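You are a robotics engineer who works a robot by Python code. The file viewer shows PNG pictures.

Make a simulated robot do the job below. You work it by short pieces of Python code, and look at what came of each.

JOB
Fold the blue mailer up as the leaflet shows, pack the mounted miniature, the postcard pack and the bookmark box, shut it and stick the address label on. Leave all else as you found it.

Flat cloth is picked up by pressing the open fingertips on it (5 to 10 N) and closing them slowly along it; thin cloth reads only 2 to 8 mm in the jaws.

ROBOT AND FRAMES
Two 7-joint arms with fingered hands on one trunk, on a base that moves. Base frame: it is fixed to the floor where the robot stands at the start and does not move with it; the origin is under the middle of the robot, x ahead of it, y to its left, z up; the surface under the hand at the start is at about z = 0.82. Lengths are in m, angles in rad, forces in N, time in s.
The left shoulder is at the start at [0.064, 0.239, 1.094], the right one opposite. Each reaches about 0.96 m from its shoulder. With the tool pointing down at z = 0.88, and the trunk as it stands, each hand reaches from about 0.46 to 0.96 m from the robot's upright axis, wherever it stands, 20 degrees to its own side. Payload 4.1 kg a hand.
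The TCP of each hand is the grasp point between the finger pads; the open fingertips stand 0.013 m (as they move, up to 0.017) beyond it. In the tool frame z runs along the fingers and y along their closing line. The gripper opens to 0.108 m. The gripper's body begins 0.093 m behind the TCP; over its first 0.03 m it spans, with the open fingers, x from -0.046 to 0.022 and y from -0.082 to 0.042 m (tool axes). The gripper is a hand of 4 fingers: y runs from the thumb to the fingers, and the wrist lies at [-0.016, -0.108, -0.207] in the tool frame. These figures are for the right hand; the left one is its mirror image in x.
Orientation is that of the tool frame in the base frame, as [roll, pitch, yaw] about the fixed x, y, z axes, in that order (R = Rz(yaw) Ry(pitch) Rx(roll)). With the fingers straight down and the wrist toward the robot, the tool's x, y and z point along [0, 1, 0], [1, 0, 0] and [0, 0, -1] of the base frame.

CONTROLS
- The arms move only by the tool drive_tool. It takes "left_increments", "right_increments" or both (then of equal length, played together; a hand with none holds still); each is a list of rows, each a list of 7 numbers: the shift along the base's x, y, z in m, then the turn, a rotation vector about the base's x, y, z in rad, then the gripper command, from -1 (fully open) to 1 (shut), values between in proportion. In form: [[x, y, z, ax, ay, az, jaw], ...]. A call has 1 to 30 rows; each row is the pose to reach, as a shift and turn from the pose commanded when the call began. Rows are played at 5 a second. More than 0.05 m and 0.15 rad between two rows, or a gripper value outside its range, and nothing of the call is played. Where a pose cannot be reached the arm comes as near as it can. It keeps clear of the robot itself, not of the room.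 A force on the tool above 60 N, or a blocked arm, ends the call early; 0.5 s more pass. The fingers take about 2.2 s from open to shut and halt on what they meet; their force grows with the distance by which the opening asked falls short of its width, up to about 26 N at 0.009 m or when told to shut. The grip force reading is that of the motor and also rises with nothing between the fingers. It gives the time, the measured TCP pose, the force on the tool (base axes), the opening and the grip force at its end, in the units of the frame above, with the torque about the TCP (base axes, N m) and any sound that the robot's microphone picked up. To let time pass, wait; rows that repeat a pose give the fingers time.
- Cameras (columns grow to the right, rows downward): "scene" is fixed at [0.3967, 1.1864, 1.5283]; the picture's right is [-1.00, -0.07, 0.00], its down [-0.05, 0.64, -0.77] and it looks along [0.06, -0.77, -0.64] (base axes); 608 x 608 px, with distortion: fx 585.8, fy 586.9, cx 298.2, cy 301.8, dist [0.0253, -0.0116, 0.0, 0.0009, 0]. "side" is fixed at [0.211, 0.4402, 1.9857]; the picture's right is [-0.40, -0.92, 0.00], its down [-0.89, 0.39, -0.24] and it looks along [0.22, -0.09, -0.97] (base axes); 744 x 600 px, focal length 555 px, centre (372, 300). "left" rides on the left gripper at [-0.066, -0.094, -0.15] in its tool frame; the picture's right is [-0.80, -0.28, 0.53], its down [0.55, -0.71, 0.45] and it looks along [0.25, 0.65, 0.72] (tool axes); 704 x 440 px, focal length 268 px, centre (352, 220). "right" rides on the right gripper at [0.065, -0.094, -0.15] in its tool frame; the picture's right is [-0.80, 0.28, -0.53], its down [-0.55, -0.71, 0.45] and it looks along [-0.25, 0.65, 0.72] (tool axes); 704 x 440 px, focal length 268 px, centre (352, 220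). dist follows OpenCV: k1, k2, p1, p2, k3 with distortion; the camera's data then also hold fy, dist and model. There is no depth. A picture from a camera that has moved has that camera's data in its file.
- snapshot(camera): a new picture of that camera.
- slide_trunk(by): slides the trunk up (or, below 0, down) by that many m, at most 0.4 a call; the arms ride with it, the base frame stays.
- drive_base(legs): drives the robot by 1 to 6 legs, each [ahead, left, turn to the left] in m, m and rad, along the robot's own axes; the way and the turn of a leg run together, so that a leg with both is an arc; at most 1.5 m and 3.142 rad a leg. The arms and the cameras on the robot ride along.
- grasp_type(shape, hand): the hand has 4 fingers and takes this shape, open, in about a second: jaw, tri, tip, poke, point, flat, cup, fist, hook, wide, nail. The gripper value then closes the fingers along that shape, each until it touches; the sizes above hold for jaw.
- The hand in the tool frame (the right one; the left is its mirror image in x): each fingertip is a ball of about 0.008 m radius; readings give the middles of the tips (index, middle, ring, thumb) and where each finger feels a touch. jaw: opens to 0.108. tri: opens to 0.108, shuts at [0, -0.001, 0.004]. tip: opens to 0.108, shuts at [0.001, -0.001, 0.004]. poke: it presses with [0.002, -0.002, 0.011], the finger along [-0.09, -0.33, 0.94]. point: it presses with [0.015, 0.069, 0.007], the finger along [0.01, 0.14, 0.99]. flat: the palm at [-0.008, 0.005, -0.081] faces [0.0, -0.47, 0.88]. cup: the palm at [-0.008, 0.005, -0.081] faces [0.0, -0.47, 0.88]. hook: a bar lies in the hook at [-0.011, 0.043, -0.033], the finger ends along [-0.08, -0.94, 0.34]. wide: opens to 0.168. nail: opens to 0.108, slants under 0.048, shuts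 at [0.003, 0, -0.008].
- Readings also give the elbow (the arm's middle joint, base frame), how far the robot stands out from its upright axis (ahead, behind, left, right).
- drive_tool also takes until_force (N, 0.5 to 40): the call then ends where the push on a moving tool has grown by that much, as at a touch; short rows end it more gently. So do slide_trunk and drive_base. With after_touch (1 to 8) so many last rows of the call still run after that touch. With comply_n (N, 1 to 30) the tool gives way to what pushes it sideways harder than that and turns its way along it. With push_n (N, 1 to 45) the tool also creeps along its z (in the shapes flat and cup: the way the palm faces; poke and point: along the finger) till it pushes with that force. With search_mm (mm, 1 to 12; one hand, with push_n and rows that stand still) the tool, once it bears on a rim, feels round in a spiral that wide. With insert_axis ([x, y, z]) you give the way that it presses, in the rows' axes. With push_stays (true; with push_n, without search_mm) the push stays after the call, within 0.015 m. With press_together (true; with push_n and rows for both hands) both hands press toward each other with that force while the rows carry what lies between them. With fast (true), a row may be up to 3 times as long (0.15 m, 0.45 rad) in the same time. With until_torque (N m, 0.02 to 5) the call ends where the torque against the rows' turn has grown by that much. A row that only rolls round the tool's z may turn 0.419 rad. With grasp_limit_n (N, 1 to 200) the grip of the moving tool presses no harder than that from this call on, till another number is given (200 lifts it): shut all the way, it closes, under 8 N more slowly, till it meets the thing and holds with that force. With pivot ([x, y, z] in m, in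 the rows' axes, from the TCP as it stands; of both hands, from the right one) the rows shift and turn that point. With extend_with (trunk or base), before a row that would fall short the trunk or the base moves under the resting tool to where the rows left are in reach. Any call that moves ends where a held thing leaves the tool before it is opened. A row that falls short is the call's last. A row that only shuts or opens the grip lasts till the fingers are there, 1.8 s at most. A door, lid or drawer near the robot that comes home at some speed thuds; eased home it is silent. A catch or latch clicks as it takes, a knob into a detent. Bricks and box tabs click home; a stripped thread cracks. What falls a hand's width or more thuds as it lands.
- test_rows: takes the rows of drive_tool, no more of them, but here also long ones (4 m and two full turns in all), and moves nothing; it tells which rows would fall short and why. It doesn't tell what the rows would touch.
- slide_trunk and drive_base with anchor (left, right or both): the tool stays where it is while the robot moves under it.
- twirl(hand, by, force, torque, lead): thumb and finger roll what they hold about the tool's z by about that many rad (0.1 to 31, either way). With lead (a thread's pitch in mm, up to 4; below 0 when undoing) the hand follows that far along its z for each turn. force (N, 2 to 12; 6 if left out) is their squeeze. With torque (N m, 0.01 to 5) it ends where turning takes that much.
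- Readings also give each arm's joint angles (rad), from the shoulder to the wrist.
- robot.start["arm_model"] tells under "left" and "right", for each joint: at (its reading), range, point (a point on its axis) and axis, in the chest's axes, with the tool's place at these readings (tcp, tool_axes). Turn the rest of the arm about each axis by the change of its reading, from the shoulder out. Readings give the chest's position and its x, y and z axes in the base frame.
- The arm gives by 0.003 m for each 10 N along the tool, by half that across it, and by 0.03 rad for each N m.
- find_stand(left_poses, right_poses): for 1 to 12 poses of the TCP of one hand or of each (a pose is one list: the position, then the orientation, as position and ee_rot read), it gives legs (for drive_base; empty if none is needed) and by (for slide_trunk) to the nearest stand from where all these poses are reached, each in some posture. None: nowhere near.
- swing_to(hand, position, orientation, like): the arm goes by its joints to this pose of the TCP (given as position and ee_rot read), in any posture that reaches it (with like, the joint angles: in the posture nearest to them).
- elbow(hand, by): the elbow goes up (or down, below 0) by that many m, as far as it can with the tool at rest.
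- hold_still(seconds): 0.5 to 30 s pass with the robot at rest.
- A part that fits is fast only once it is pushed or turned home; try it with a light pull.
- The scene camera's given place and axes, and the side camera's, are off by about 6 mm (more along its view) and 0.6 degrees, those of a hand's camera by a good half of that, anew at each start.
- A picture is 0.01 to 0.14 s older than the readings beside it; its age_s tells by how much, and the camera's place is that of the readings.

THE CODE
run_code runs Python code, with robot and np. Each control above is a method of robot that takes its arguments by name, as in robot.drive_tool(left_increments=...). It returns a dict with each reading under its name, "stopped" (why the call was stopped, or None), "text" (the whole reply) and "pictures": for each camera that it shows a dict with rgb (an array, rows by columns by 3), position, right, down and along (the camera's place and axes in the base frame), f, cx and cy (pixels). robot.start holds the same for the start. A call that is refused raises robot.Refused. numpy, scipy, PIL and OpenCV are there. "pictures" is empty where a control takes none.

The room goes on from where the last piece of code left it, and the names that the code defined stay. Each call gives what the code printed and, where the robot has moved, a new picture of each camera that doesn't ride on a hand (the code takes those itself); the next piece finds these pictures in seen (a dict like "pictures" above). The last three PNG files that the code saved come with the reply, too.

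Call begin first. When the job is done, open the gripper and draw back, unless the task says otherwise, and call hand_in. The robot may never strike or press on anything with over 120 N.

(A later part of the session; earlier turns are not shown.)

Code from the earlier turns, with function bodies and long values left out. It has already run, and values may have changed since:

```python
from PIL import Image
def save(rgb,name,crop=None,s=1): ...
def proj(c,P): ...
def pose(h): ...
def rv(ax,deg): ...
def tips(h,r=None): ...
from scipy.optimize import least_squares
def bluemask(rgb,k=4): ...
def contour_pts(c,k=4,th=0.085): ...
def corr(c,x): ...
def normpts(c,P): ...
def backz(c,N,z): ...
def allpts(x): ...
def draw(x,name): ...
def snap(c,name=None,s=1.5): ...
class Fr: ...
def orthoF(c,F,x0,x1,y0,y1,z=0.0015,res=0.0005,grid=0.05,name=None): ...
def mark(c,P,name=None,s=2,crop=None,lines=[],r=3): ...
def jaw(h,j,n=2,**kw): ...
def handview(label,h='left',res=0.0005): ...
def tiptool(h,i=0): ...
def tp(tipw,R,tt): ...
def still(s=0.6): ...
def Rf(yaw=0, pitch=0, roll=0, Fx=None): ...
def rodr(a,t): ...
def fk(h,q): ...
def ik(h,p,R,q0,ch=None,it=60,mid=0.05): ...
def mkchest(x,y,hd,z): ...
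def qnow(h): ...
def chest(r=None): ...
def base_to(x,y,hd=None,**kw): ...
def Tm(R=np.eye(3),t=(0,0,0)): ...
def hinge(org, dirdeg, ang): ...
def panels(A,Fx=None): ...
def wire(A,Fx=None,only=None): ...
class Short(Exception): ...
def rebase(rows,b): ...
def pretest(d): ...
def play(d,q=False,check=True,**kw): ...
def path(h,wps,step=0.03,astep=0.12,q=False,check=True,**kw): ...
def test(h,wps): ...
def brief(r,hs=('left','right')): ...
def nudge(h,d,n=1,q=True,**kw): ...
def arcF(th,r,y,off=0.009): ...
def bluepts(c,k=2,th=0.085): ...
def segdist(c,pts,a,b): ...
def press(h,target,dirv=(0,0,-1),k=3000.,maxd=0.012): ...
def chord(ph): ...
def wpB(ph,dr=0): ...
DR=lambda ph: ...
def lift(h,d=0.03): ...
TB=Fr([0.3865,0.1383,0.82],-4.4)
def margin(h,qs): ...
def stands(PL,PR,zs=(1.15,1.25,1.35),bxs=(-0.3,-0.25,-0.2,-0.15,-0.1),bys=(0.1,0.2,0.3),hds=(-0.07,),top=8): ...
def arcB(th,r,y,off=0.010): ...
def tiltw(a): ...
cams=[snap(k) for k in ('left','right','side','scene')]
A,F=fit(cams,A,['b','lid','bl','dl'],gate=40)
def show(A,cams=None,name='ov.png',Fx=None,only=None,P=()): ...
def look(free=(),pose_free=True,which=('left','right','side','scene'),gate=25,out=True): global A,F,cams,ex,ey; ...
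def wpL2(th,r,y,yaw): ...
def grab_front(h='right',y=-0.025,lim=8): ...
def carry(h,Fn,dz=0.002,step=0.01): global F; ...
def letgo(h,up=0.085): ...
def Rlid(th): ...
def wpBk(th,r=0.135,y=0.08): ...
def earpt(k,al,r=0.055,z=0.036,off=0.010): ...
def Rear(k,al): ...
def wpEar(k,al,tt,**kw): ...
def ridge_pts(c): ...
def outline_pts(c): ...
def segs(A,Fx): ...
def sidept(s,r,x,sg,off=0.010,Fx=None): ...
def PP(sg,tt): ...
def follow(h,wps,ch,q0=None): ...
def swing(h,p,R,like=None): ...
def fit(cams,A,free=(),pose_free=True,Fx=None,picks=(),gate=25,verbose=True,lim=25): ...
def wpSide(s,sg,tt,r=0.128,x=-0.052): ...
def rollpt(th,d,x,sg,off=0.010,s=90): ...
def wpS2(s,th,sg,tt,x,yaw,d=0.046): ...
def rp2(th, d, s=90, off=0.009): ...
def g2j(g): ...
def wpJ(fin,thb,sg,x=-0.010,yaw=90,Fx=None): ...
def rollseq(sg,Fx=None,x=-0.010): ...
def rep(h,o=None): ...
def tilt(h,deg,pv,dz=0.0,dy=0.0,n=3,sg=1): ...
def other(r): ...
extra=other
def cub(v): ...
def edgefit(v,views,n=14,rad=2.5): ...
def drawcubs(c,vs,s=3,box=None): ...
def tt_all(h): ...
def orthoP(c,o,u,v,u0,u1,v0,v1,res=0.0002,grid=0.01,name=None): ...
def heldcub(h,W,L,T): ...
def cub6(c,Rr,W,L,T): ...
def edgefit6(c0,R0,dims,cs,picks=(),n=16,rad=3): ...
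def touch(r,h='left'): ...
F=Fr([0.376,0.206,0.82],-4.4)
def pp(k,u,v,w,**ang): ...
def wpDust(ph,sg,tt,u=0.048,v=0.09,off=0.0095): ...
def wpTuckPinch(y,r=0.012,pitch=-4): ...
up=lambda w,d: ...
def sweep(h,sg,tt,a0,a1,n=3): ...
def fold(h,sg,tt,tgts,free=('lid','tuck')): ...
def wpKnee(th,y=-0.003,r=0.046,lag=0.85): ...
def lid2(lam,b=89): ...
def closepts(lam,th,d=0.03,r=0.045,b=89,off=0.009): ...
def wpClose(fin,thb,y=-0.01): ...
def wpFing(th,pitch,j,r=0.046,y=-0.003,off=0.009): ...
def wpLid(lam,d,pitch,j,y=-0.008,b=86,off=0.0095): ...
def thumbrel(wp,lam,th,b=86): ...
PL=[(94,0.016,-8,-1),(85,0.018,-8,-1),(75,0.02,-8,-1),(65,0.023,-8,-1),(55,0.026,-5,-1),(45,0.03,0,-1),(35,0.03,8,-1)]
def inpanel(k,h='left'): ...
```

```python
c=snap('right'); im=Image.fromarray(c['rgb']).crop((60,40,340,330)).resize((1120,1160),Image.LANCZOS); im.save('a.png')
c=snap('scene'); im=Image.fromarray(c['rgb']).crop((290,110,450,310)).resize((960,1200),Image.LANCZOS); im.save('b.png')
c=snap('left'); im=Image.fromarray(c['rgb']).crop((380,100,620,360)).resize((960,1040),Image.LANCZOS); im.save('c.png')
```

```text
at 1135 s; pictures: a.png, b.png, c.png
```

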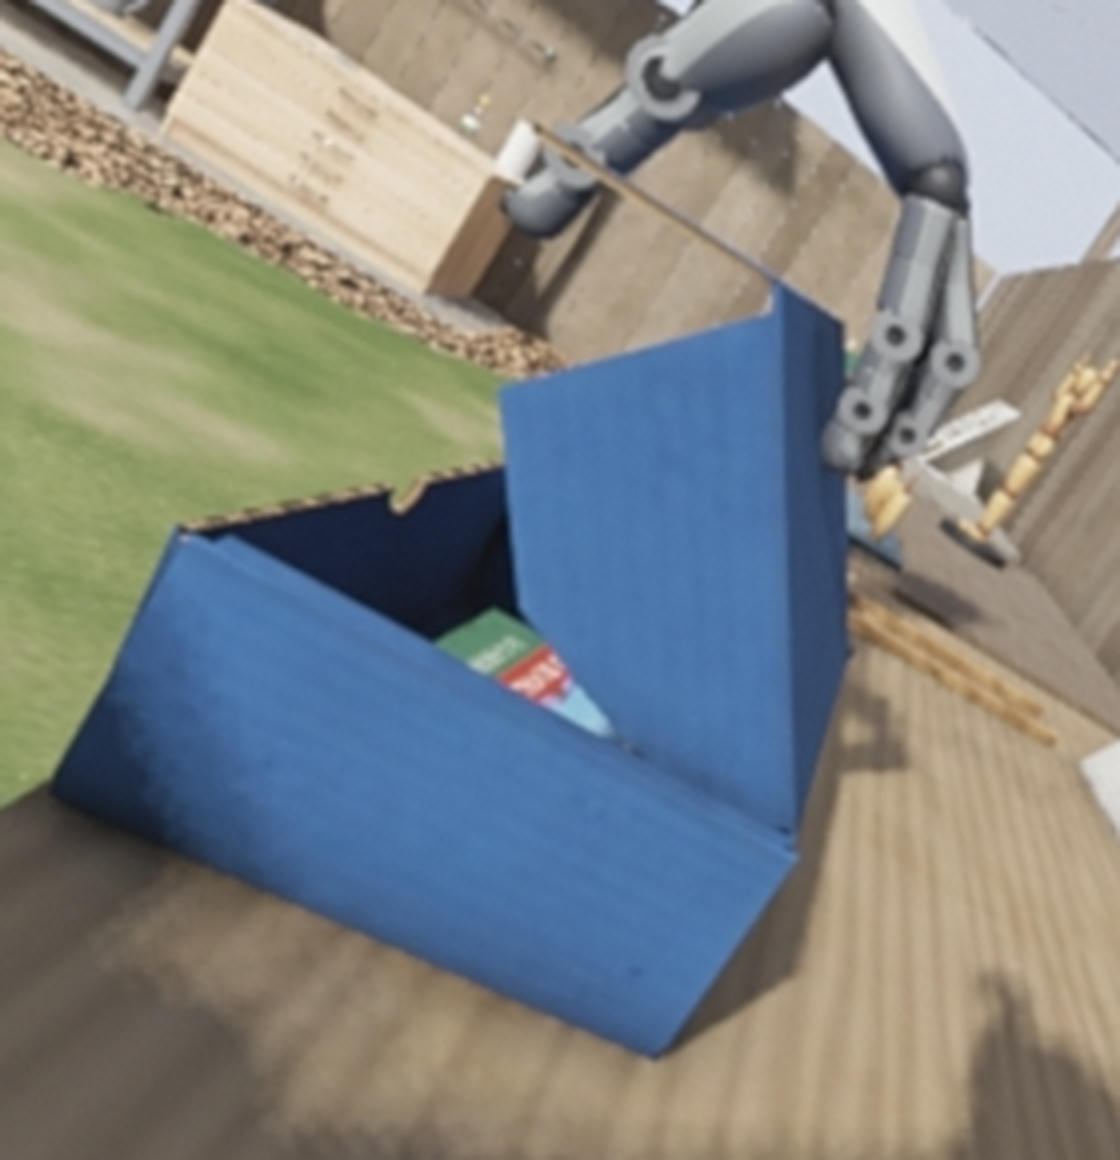

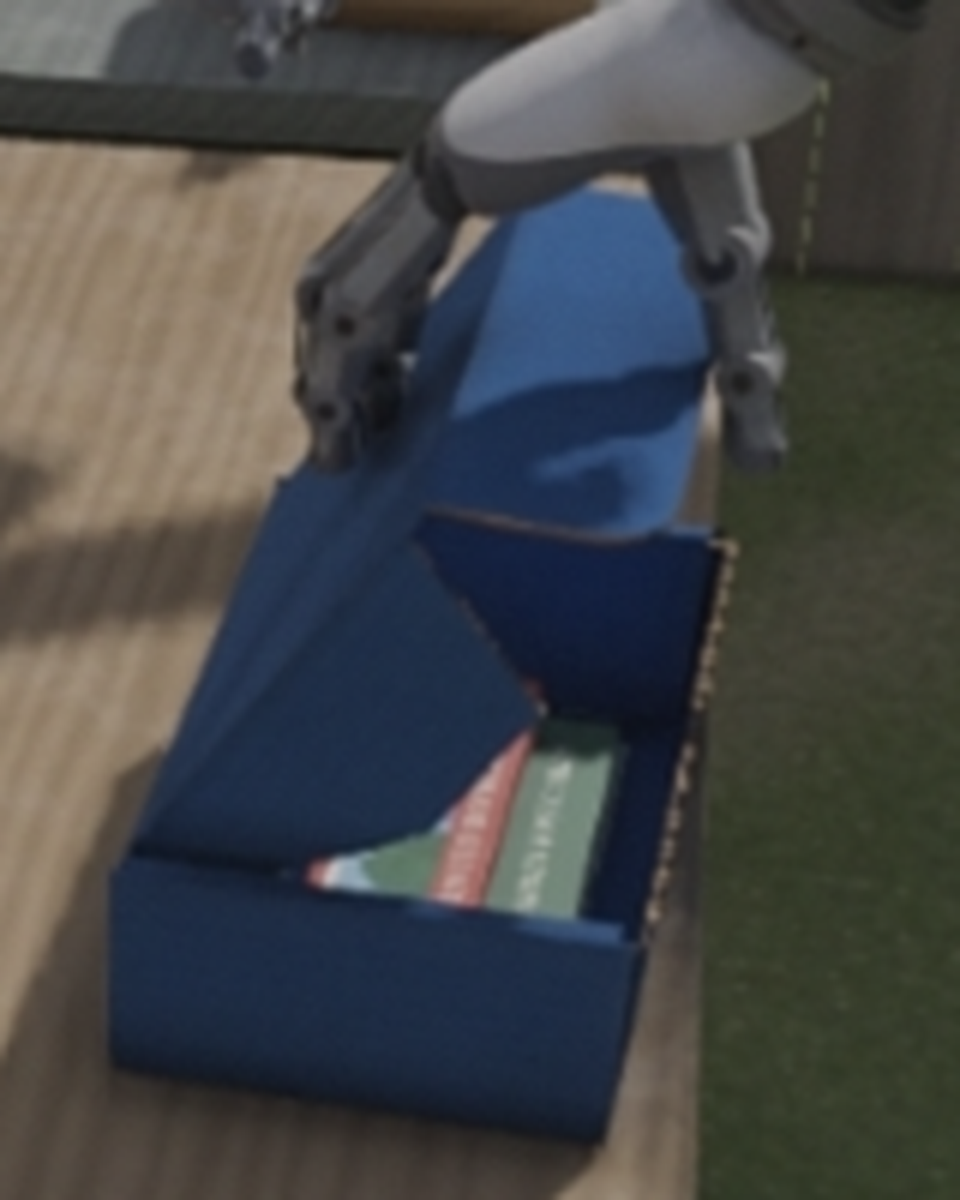

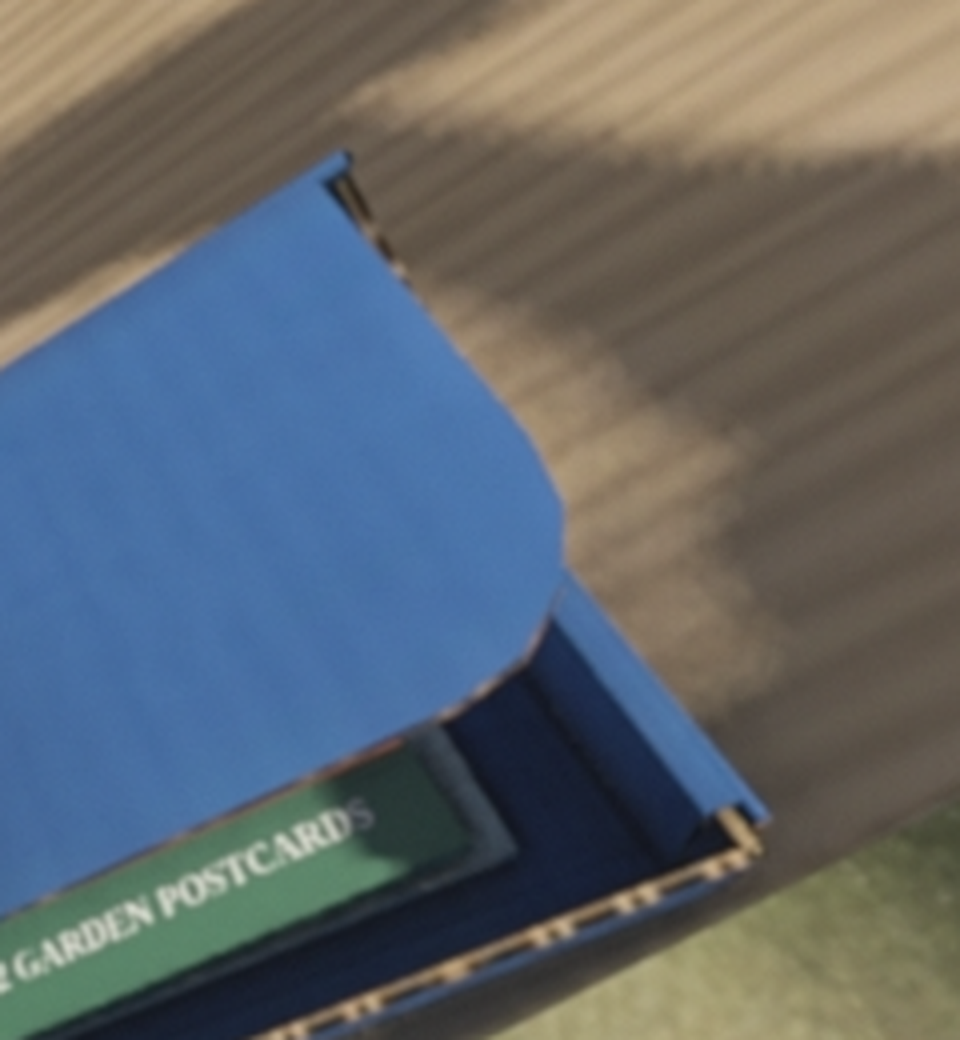

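```python
import copy
def tiltF(F0,dx,dy,dd,tp_):
    G=Fr(F0.o+[dx,dy,0],F0.deg+dd); e=G.w(-0.0775,0,0); Rt=G.R*rv('y',-tp_)
    G2=copy.copy(G); G2.R=Rt; G2.o=e+Rt.apply([0.0775,0,0]); return G2
def fitT(cams,A,free,t0=0,gate=25,start=None):
    free=list(free); ALL=[outline_pts(c) for c in cams]
    def unpack(v):
        A2=dict(A); A2.update({k:float(v[4+i]) for i,k in enumerate(free)}); return A2,tiltF(F,v[0]/1000,v[1]/1000,v[2],v[3])
    v=np.array([0,0,0,t0]+[(start or A).get(k,A[k]) for k in free],float)
    for fs in (4,2,0.8):
        a,b=segs(*unpack(v)); PT=[p[segdist(c,p,a,b)<gate] if len(p) else p for c,p in zip(cams,ALL)]
        def res(w):
            a,b=segs(*unpack(v+w-1)); return np.concatenate([segdist(c,p,a,b) for c,p in zip(cams,PT) if len(p)])
        s=least_squares(res,np.ones(len(v)),loss='cauchy',f_scale=fs,max_nfev=25); v=v+s.x-1
    print('v',np.round(v,1),free,'median %.2f cost %.0f'%(np.median(np.abs(s.fun)),s.cost),len(s.fun)); return unpack(v)
cams=[snap(k) for k in ('left','right','side','scene')]
A2,F2=fitT(cams,A,('lid','tuck','b'),0,start={'tuck':62,'lid':32})
A3,F3=fitT(cams,A,('lid','tuck'),4,start={'tuck':62,'lid':28})
show(A3,cams[:2],'ov1.png',Fx=F3); show(A3,cams[2:],'ov2.png',Fx=F3)
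```

```text
v [ 0.9  0.7  0.1  0.3 27.2 61.  94.7] ['lid', 'tuck', 'b'] median 0.69 cost 280 968
v [ 2.4  0.2 -0.   2.  34.3 58.3] ['lid', 'tuck'] median 1.08 cost 403 968
at 1135 s; pictures: ov1.png, ov2.png
```

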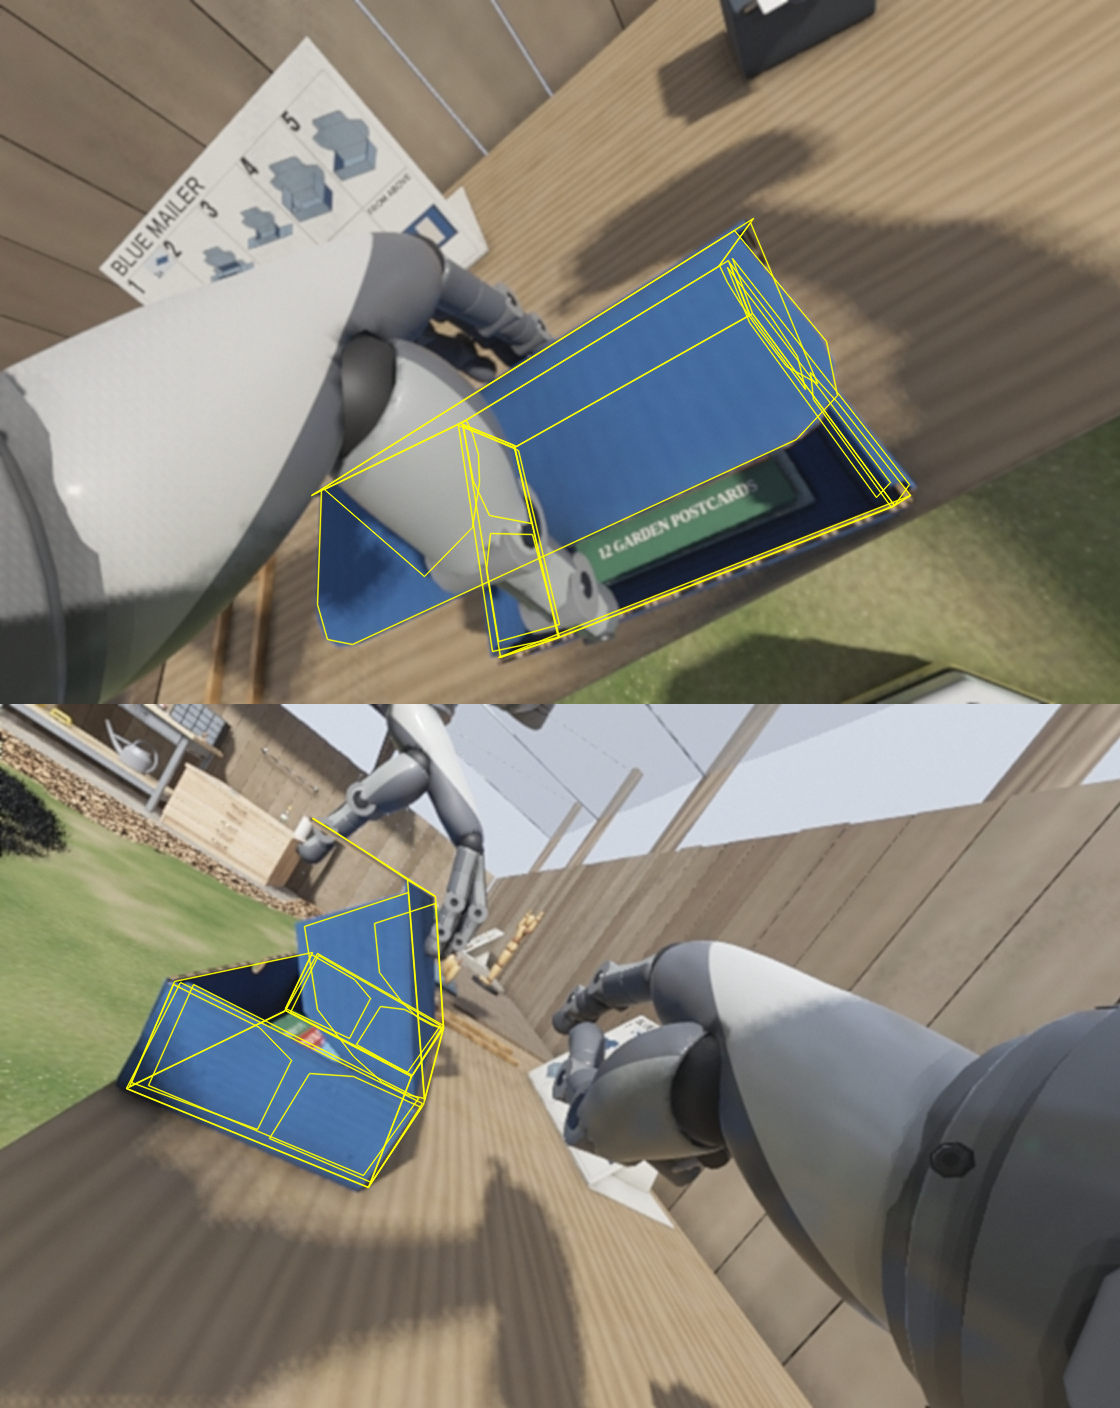

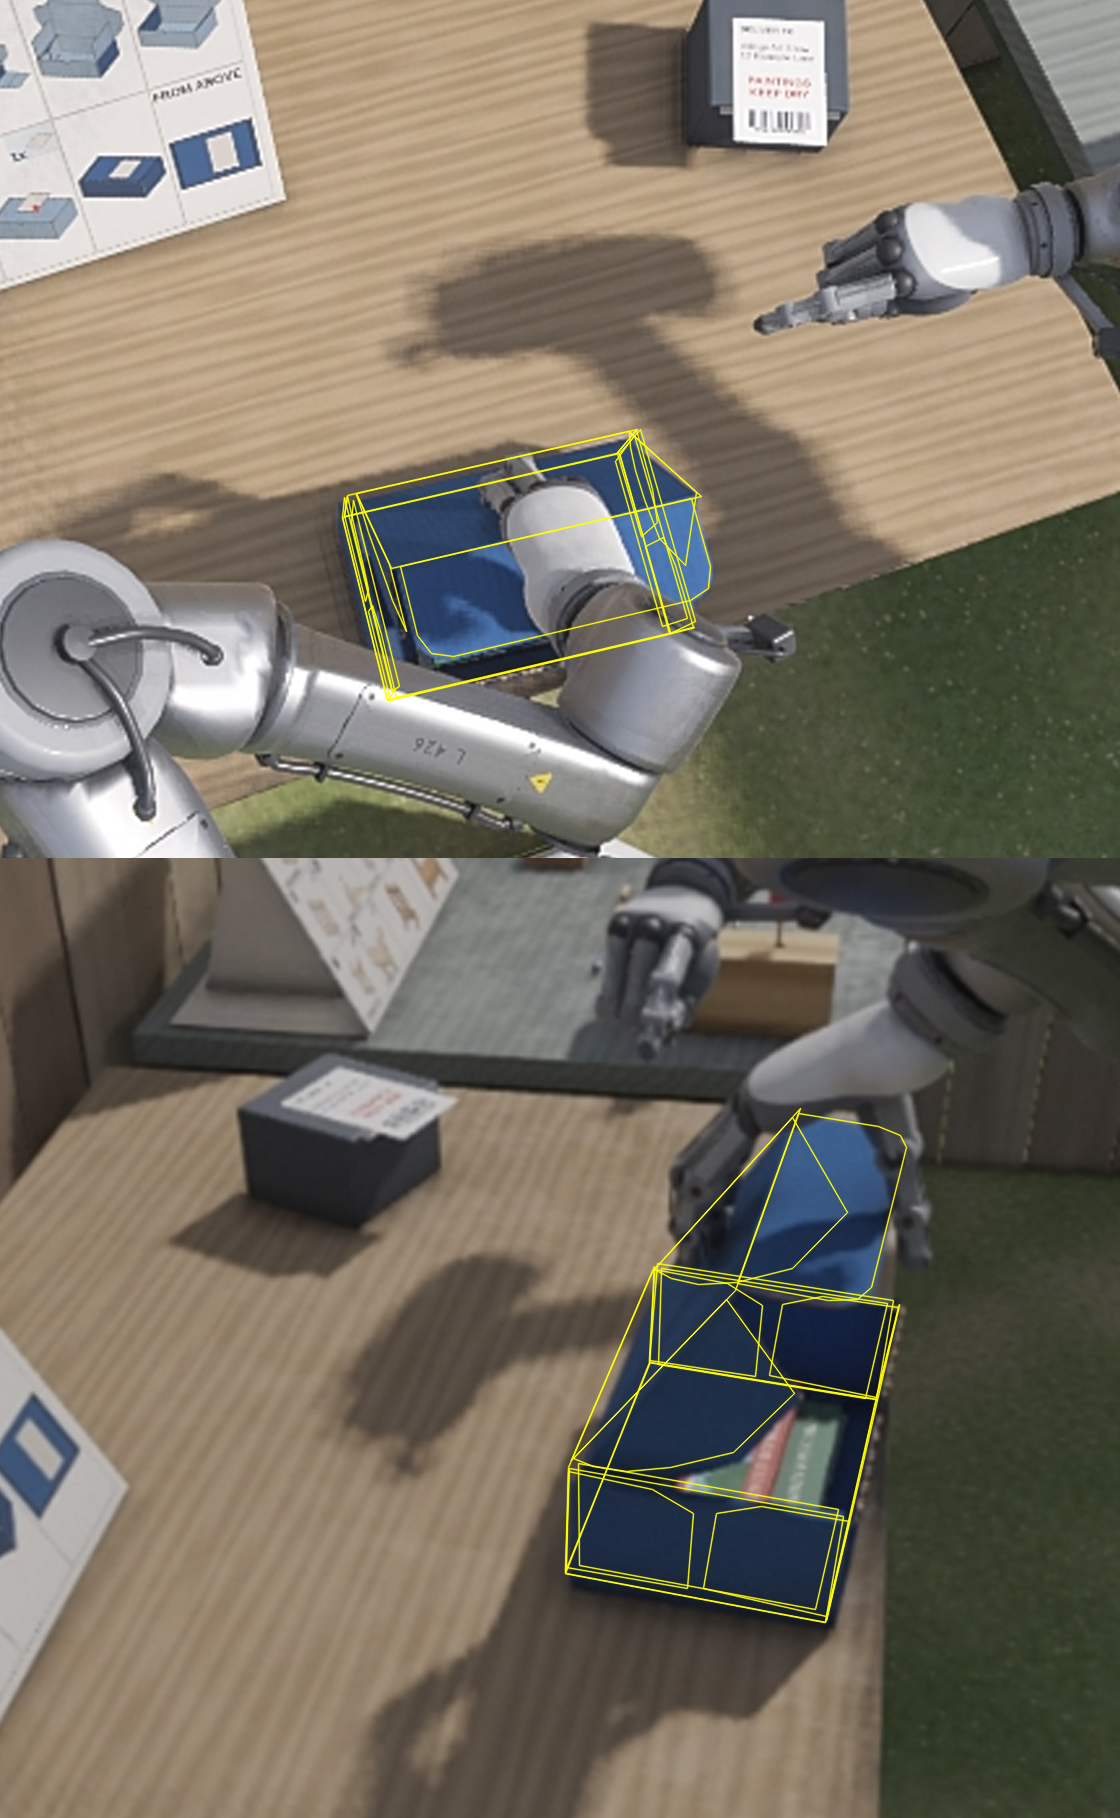

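```python
A=dict(A2); F=Fr([F2.o[0],F2.o[1],0.82],F2.deg); ex=F.R.apply([1,0,0]); ey=F.R.apply([0,1,0])
print(A,F.o,F.deg); print(F.l(pose('right')[0]), F.l(tips('right')[0]))
wr=[(F.w(0.08,-0.30,0.17),Rf(45,20)),(F.w(0.05,-0.225,0.09),Rf(8,0))]
test('right',wr)
r=path('right',wr,step=0.02,astep=0.1); extra(r)
c=snap('right'); save(c['rgb'],'a.png',1.6)
px=proj(c,F.w(0.04,-0.112,0.078))[0]; print(px, F.l(c['position']))
x0,y0=int(px[0]-70),int(px[1]-70)
Image.fromarray(c['rgb']).crop((x0,y0,x0+140,y0+140)).resize((1120,1120),Image.LANCZOS).save('b.png')
```

```text
{'f': 87, 'b': 94.66165169855458, 'fl': 90, 'fr': 90, 'bl': 90, 'br': 90, 'lid': 27.24930965459647, 'tuck': 61.0445369054062, 'dl': 95, 'dr': 95, 'sl': 90, 'sr': 90, 'il': 180, 'ir': 180} [0.3565 0.2068 0.82  ] -10.257119338652341
[ 0.1145 -0.2471  0.1512] [ 0.1042 -0.1948  0.1935]
every row is in reach
t=1139.3 stopped=None
 right pF=[ 0.0499 -0.2264  0.0922] F=[0.4, 0.9, 0.2] T=[0.01, 0.0, 0.0] gap=0.1038 ff=0.0 q=[ 0.31  0.7  -0.57  2.33  0.32 -1.64  0.89]
  | left_touch: [[-0.0084, 0.0484, 0.0094], -, -, [0.0033, -0.0474, -0.025]]
Traceback (most recent call last):
  File "code155", line 6, in <module>
    c=snap('right'); save(c['rgb'],'a.png',1.6)
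                     ~~~~^^^^^^^^^^^^^^^^^^^^^^
  File "code1", line 10, in save
    if crop: im=im.crop(crop)
                ~~~~~~~^^^^^^
TypeError: 'float' object is not subscriptable
at 1139 s; pictures: scene, side
```

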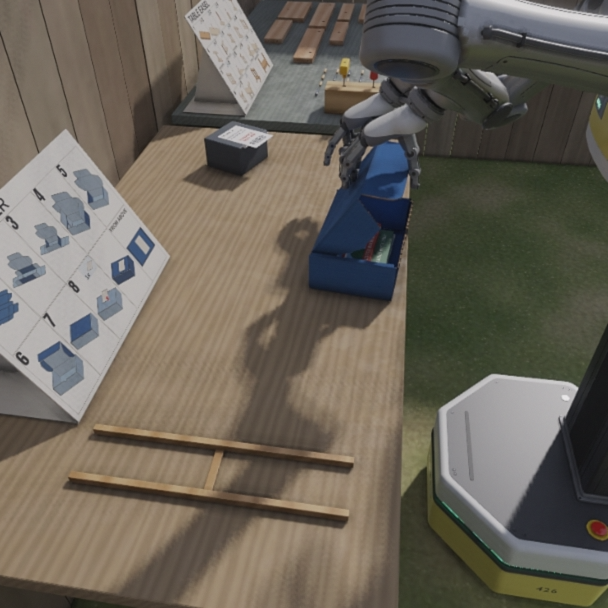

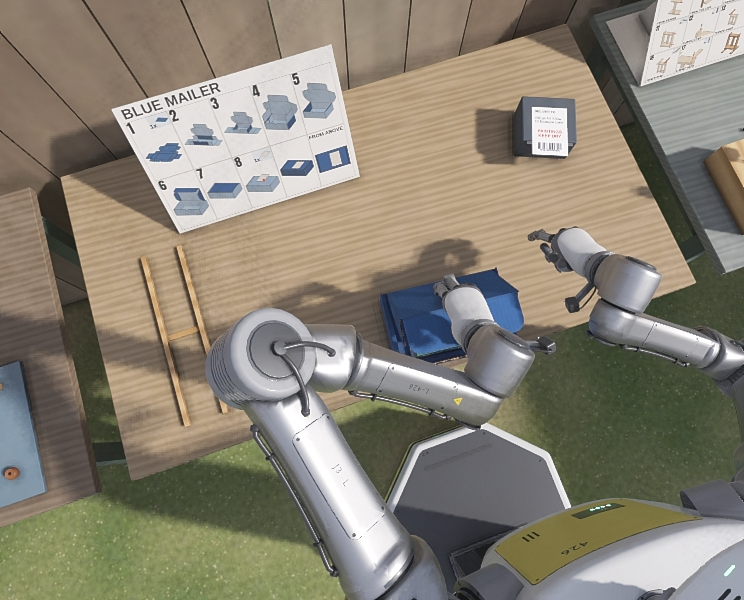

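```python
c=snap('right'); Image.fromarray(c['rgb']).resize((1126,704),Image.LANCZOS).save('a.png')
px=proj(c,F.w(0.04,-0.112,0.078))[0]; print(px, F.l(c['position']))
x0,y0=int(px[0]-70),int(px[1]-70)
Image.fromarray(c['rgb']).crop((x0,y0,x0+140,y0+140)).resize((980,980),Image.LANCZOS).save('b.png')
show(A,[c],'ov1.png')
```

```text
[193.6996 180.9877] [-0.0535 -0.1761  0.2452]
at 1141 s; pictures: a.png, b.png, ov1.png
```

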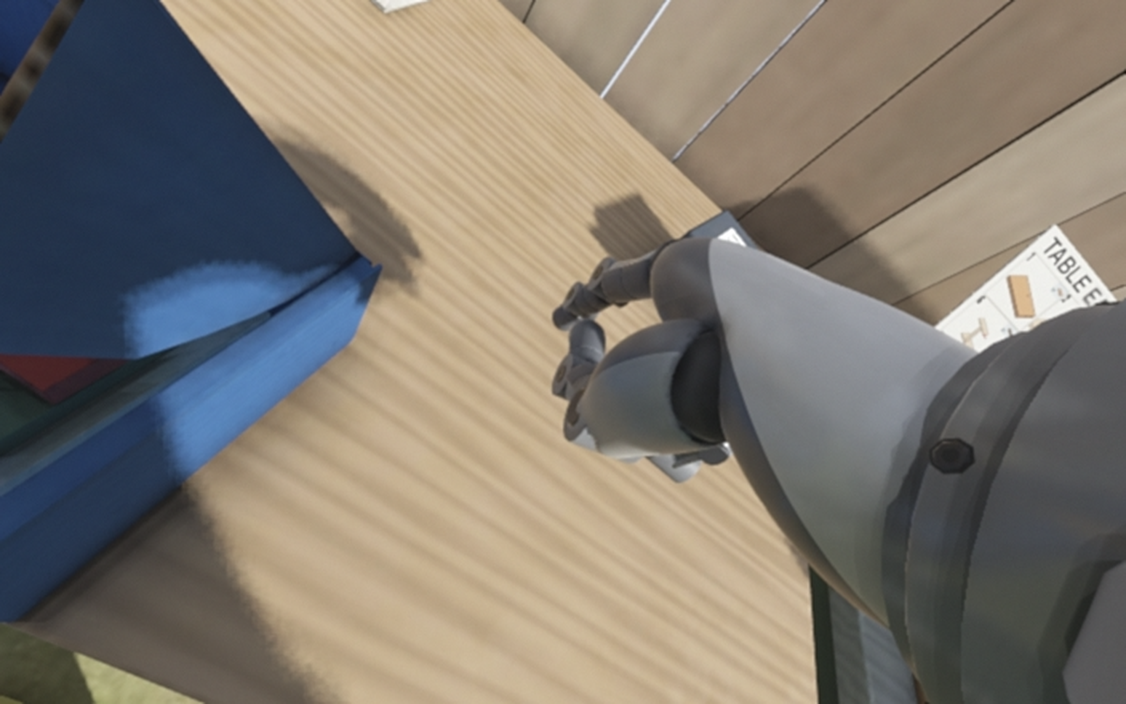

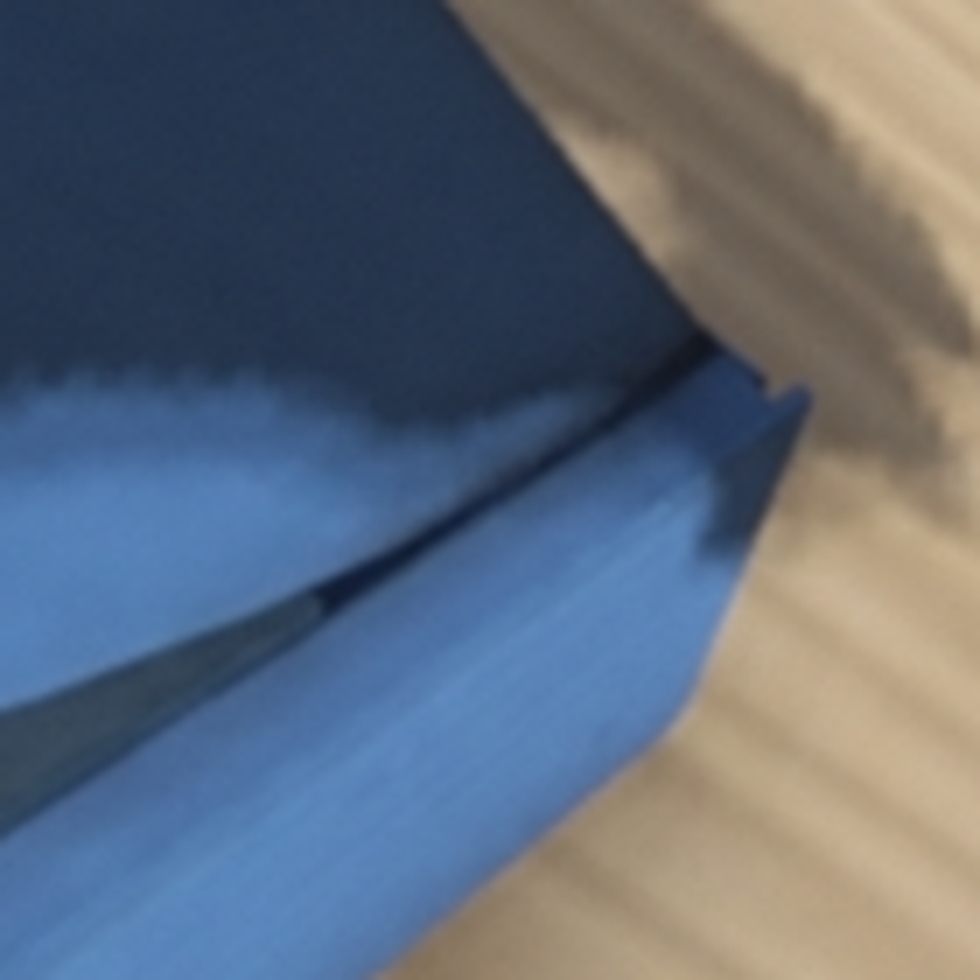

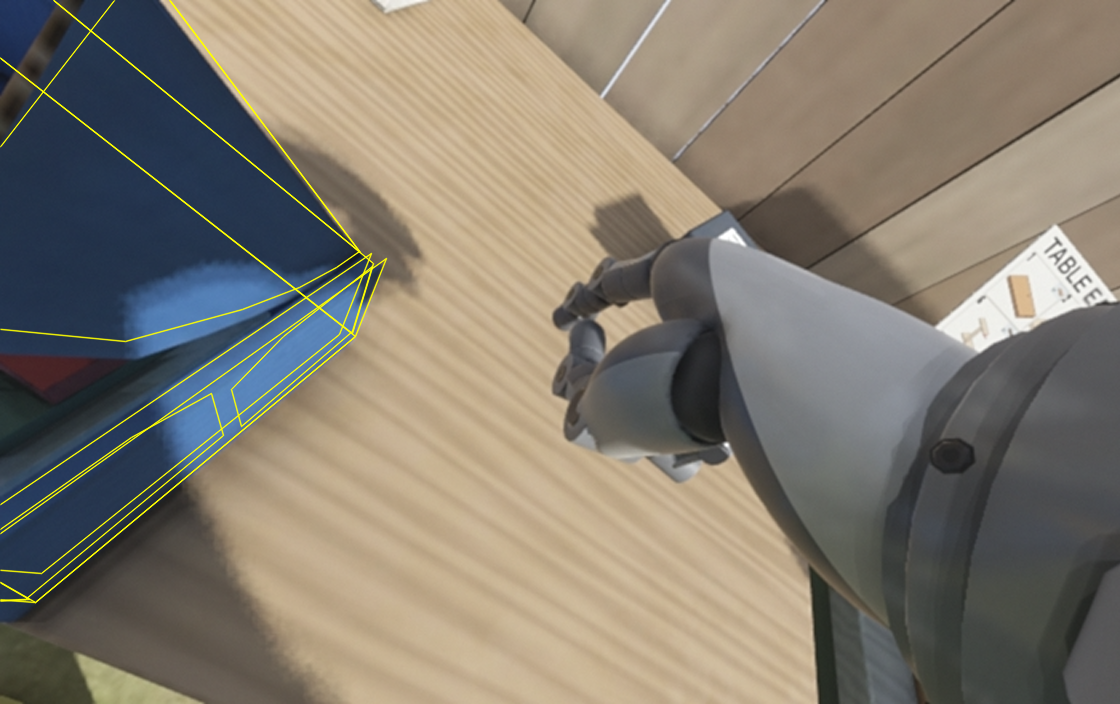

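```python
cR1=c
# camera in the plane of the right wall's inner face, in front of the box, under the tuck
Rr=Rf(25,35); camoff=np.array([0.065,-0.094,-0.15])
pr=F.w(-0.20,-0.118,0.17)-Rr.apply(camoff); print('tcp',F.l(pr),'tip',F.l(pr+Rr.apply([0.015,0.068,0])))
Rr=Rf(-15,35); pr=F.w(-0.16,-0.113,0.16)-Rr.apply(camoff); print('tcp',F.l(pr),'tip',F.l(pr+Rr.apply([0.015,0.068,0])),'wrist',F.l(pr+Rr.apply([-0.016,-0.108,-0.207])))
print('left wrist',F.l(pose('left')[0]+pose('left')[1].apply([0.016,-0.108,-0.207])),'left cam',F.l(pose('left')[0]+pose('left')[1].apply([-0.066,-0.094,-0.15])))
test('right',[(pr,Rr)])
```

```text
tcp [-0.0248 -0.108   0.101 ] tip [ 0.0194 -0.0709  0.14  ]
tcp [-0.0193 -0.218   0.091 ] tip [ 0.0383 -0.2179  0.13  ] wrist [-0.2236 -0.1798  0.1987]
left wrist [-0.1329  0.0061  0.3872] left cam [-0.1161 -0.0751  0.3298]
every row is in reach
at 1144 s; pictures: scene, side
```

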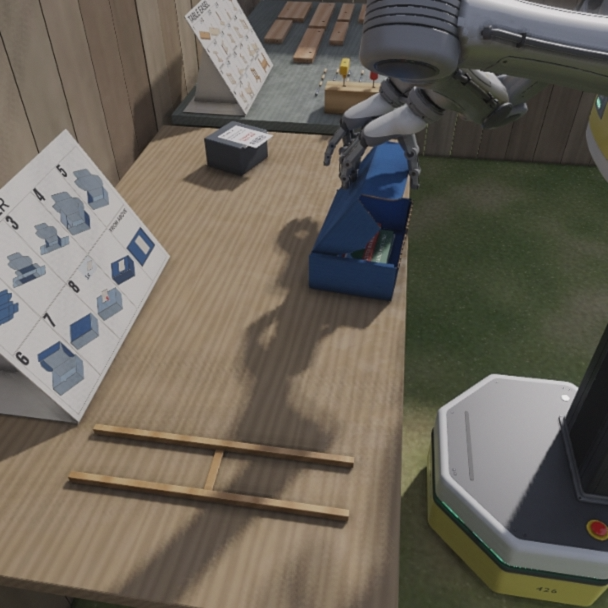

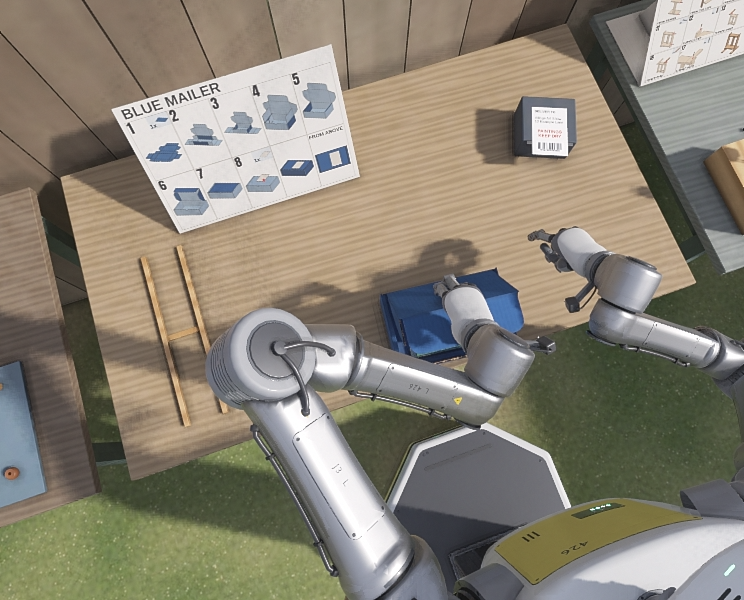

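```python
Rr=Rf(-8,30); pr=F.w(-0.16,-0.113,0.165)-Rr.apply(camoff); print(F.l(pr))
r=path('right',[(pr-0.05*ey,Rr),(pr,Rr)],step=0.02,astep=0.1); extra(r); still(0.5)
c=snap('right'); cR2=c; Image.fromarray(c['rgb']).resize((1126,704),Image.LANCZOS).save('a.png')
px=proj(c,F.w(0.03,-0.112,0.10))[0]; print(px, F.l(c['position']))
x0,y0=int(px[0]-70),int(px[1]-70)
Image.fromarray(c['rgb']).crop((x0,y0,x0+140,y0+140)).resize((980,980),Image.LANCZOS).save('b.png')
show(A,[c],'ov1.png')
```

```text
[-0.0142 -0.1991  0.0821]
t=1147.8 stopped=None
 right pF=[-0.0138 -0.1989  0.0821] F=[0.8, 0.0, 0.1] T=[0.0, 0.02, 0.0] gap=0.1038 ff=0.1 q=[-0.04  0.48 -0.83  2.31 -0.78 -1.41  1.13]
  | left_touch: [[-0.0077, 0.0488, 0.01], -, -, [0.0037, -0.0482, -0.0244]]
[253.0085 163.7249] [-0.1635 -0.1139  0.1686]
at 1148 s; pictures: scene, side, a.png, b.png, ov1.png
```

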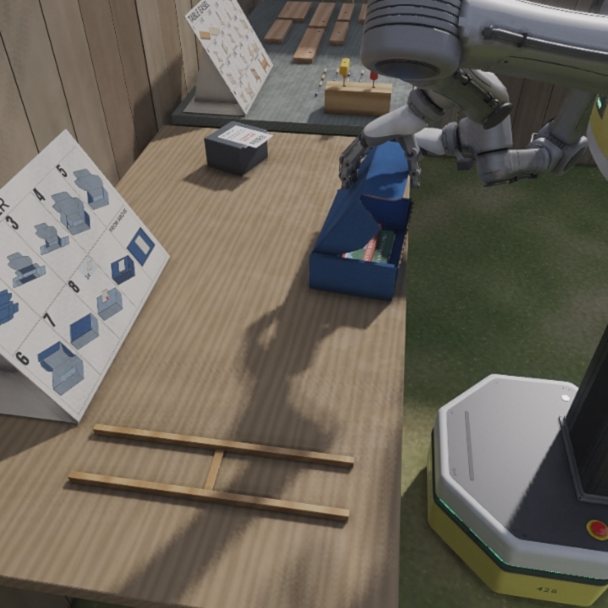

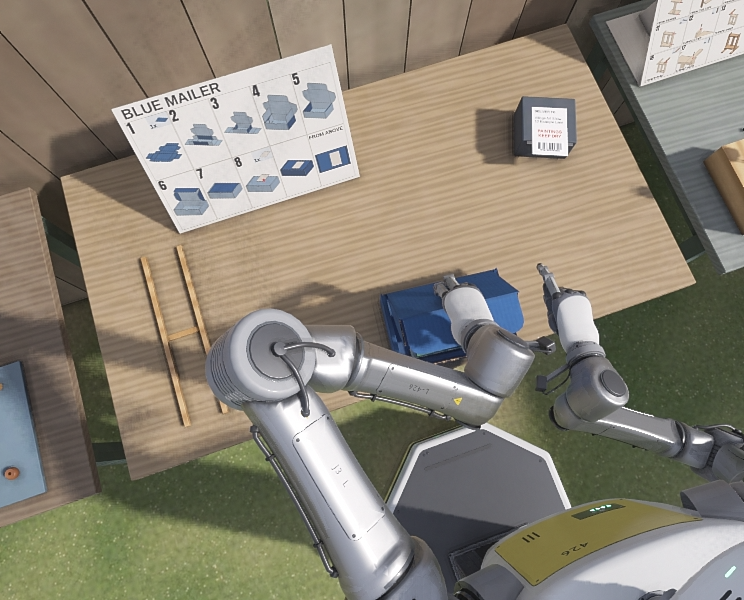

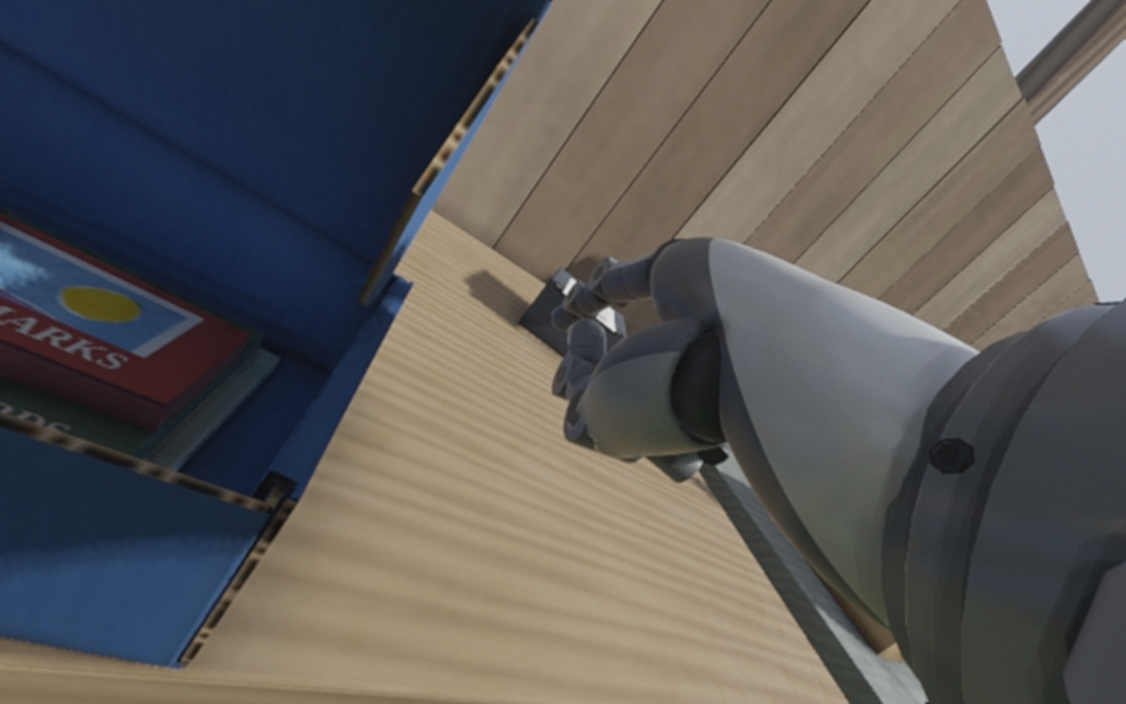

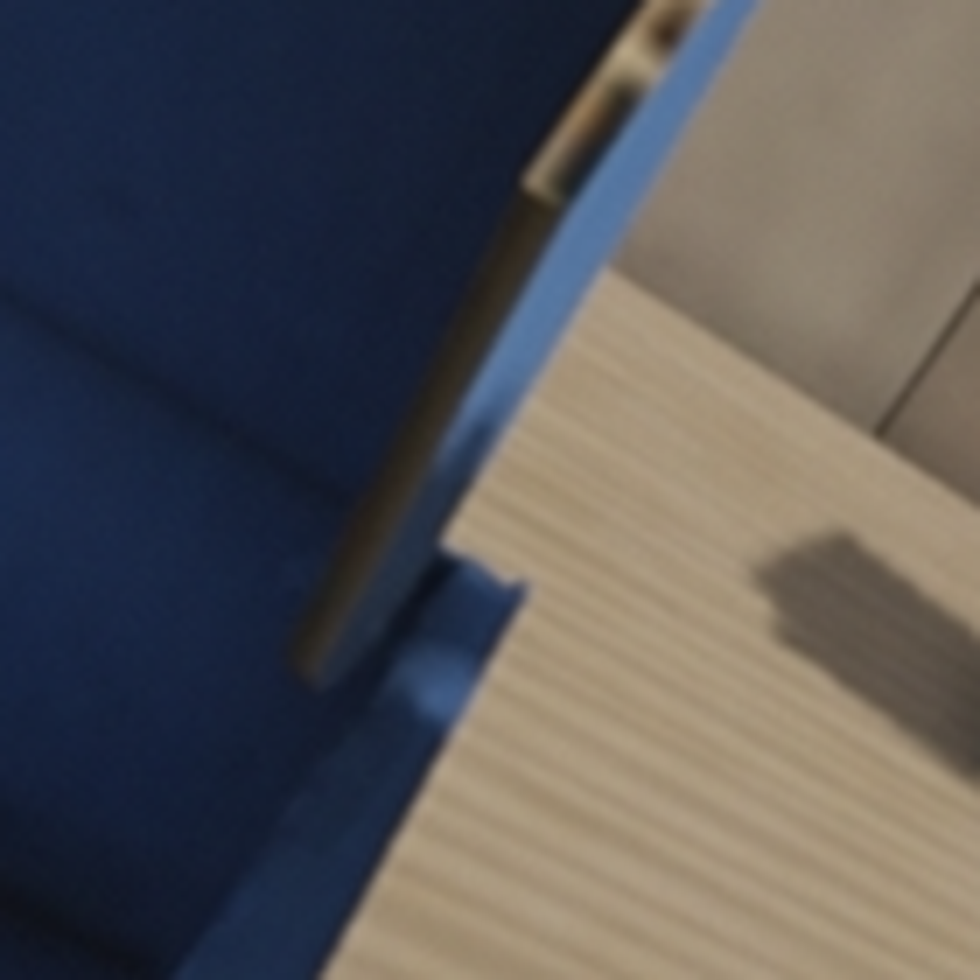

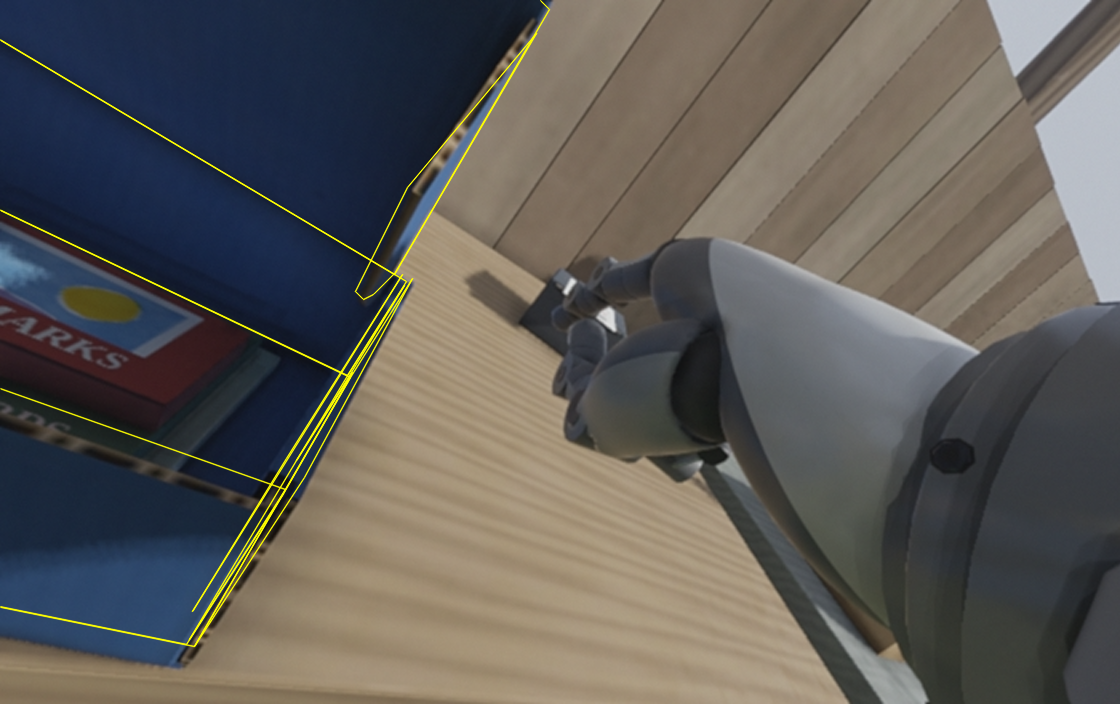

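```python
Rr=Rf(72,25); pr=F.w(-0.065,-0.385,0.16)-Rr.apply(camoff); print('tcp',F.l(pr),'tip',F.l(pr+Rr.apply([0.015,0.068,0])))
p0,R0=pose('right')
r=path('right',[(p0-0.07*ey+0.04*ex+[0,0,0.02],Rf(10,28)),(pr,Rr)],step=0.025,astep=0.1); extra(r); still(0.5)
A['dr']=93.5
look(free=('lid','tuck','b'))
print(inpanel('lid'),inpanel('tuck')); print('lam',180-A['b']-A['lid'], 'front corners TB',[np.round(TB.l(F.w(-0.0775,s*0.119,0)),3) for s in (1,-1)])
```

```text
tcp [ 0.0427 -0.2638  0.0638] tip [ 0.0475 -0.2005  0.0925]
t=1154.0 stopped=None
 right pF=[ 0.0409 -0.2646  0.0633] F=[-0.9, -0.2, 0.4] T=[0.01, 0.0, -0.02] gap=0.1038 ff=0.1 q=[ 0.69  1.4  -1.43  1.88  0.08  0.39  0.9 ]
  | left_touch: [[-0.0083, 0.048, 0.0091], -, -, [0.0039, -0.0474, -0.024]]
fit: o [0.3527 0.2062 0.82  ] deg -10.98 {'lid': 29.1, 'tuck': 58.7, 'b': 93.4} median px 0.79 n [453, 353, 143, 192]
[[0.1037, -0.0067, -0.0076], [0.0996, 0.0109, -0.0157], [0.1041, 0.0296, -0.0177], [0.1697, -0.0, 0.0823]] [[-0.0303, -0.0067, 0.0351], [-0.0393, 0.0109, 0.0345], [-0.0388, 0.0296, 0.0296], [0.0808, -0.0, 0.0255]]
lam 57.50464105170881 front corners TB [array([-0.102,  0.192,  0.   ]), array([-0.13 , -0.044,  0.   ])]
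at 1155 s; pictures: scene, side, ov1.png, ov2.png
```

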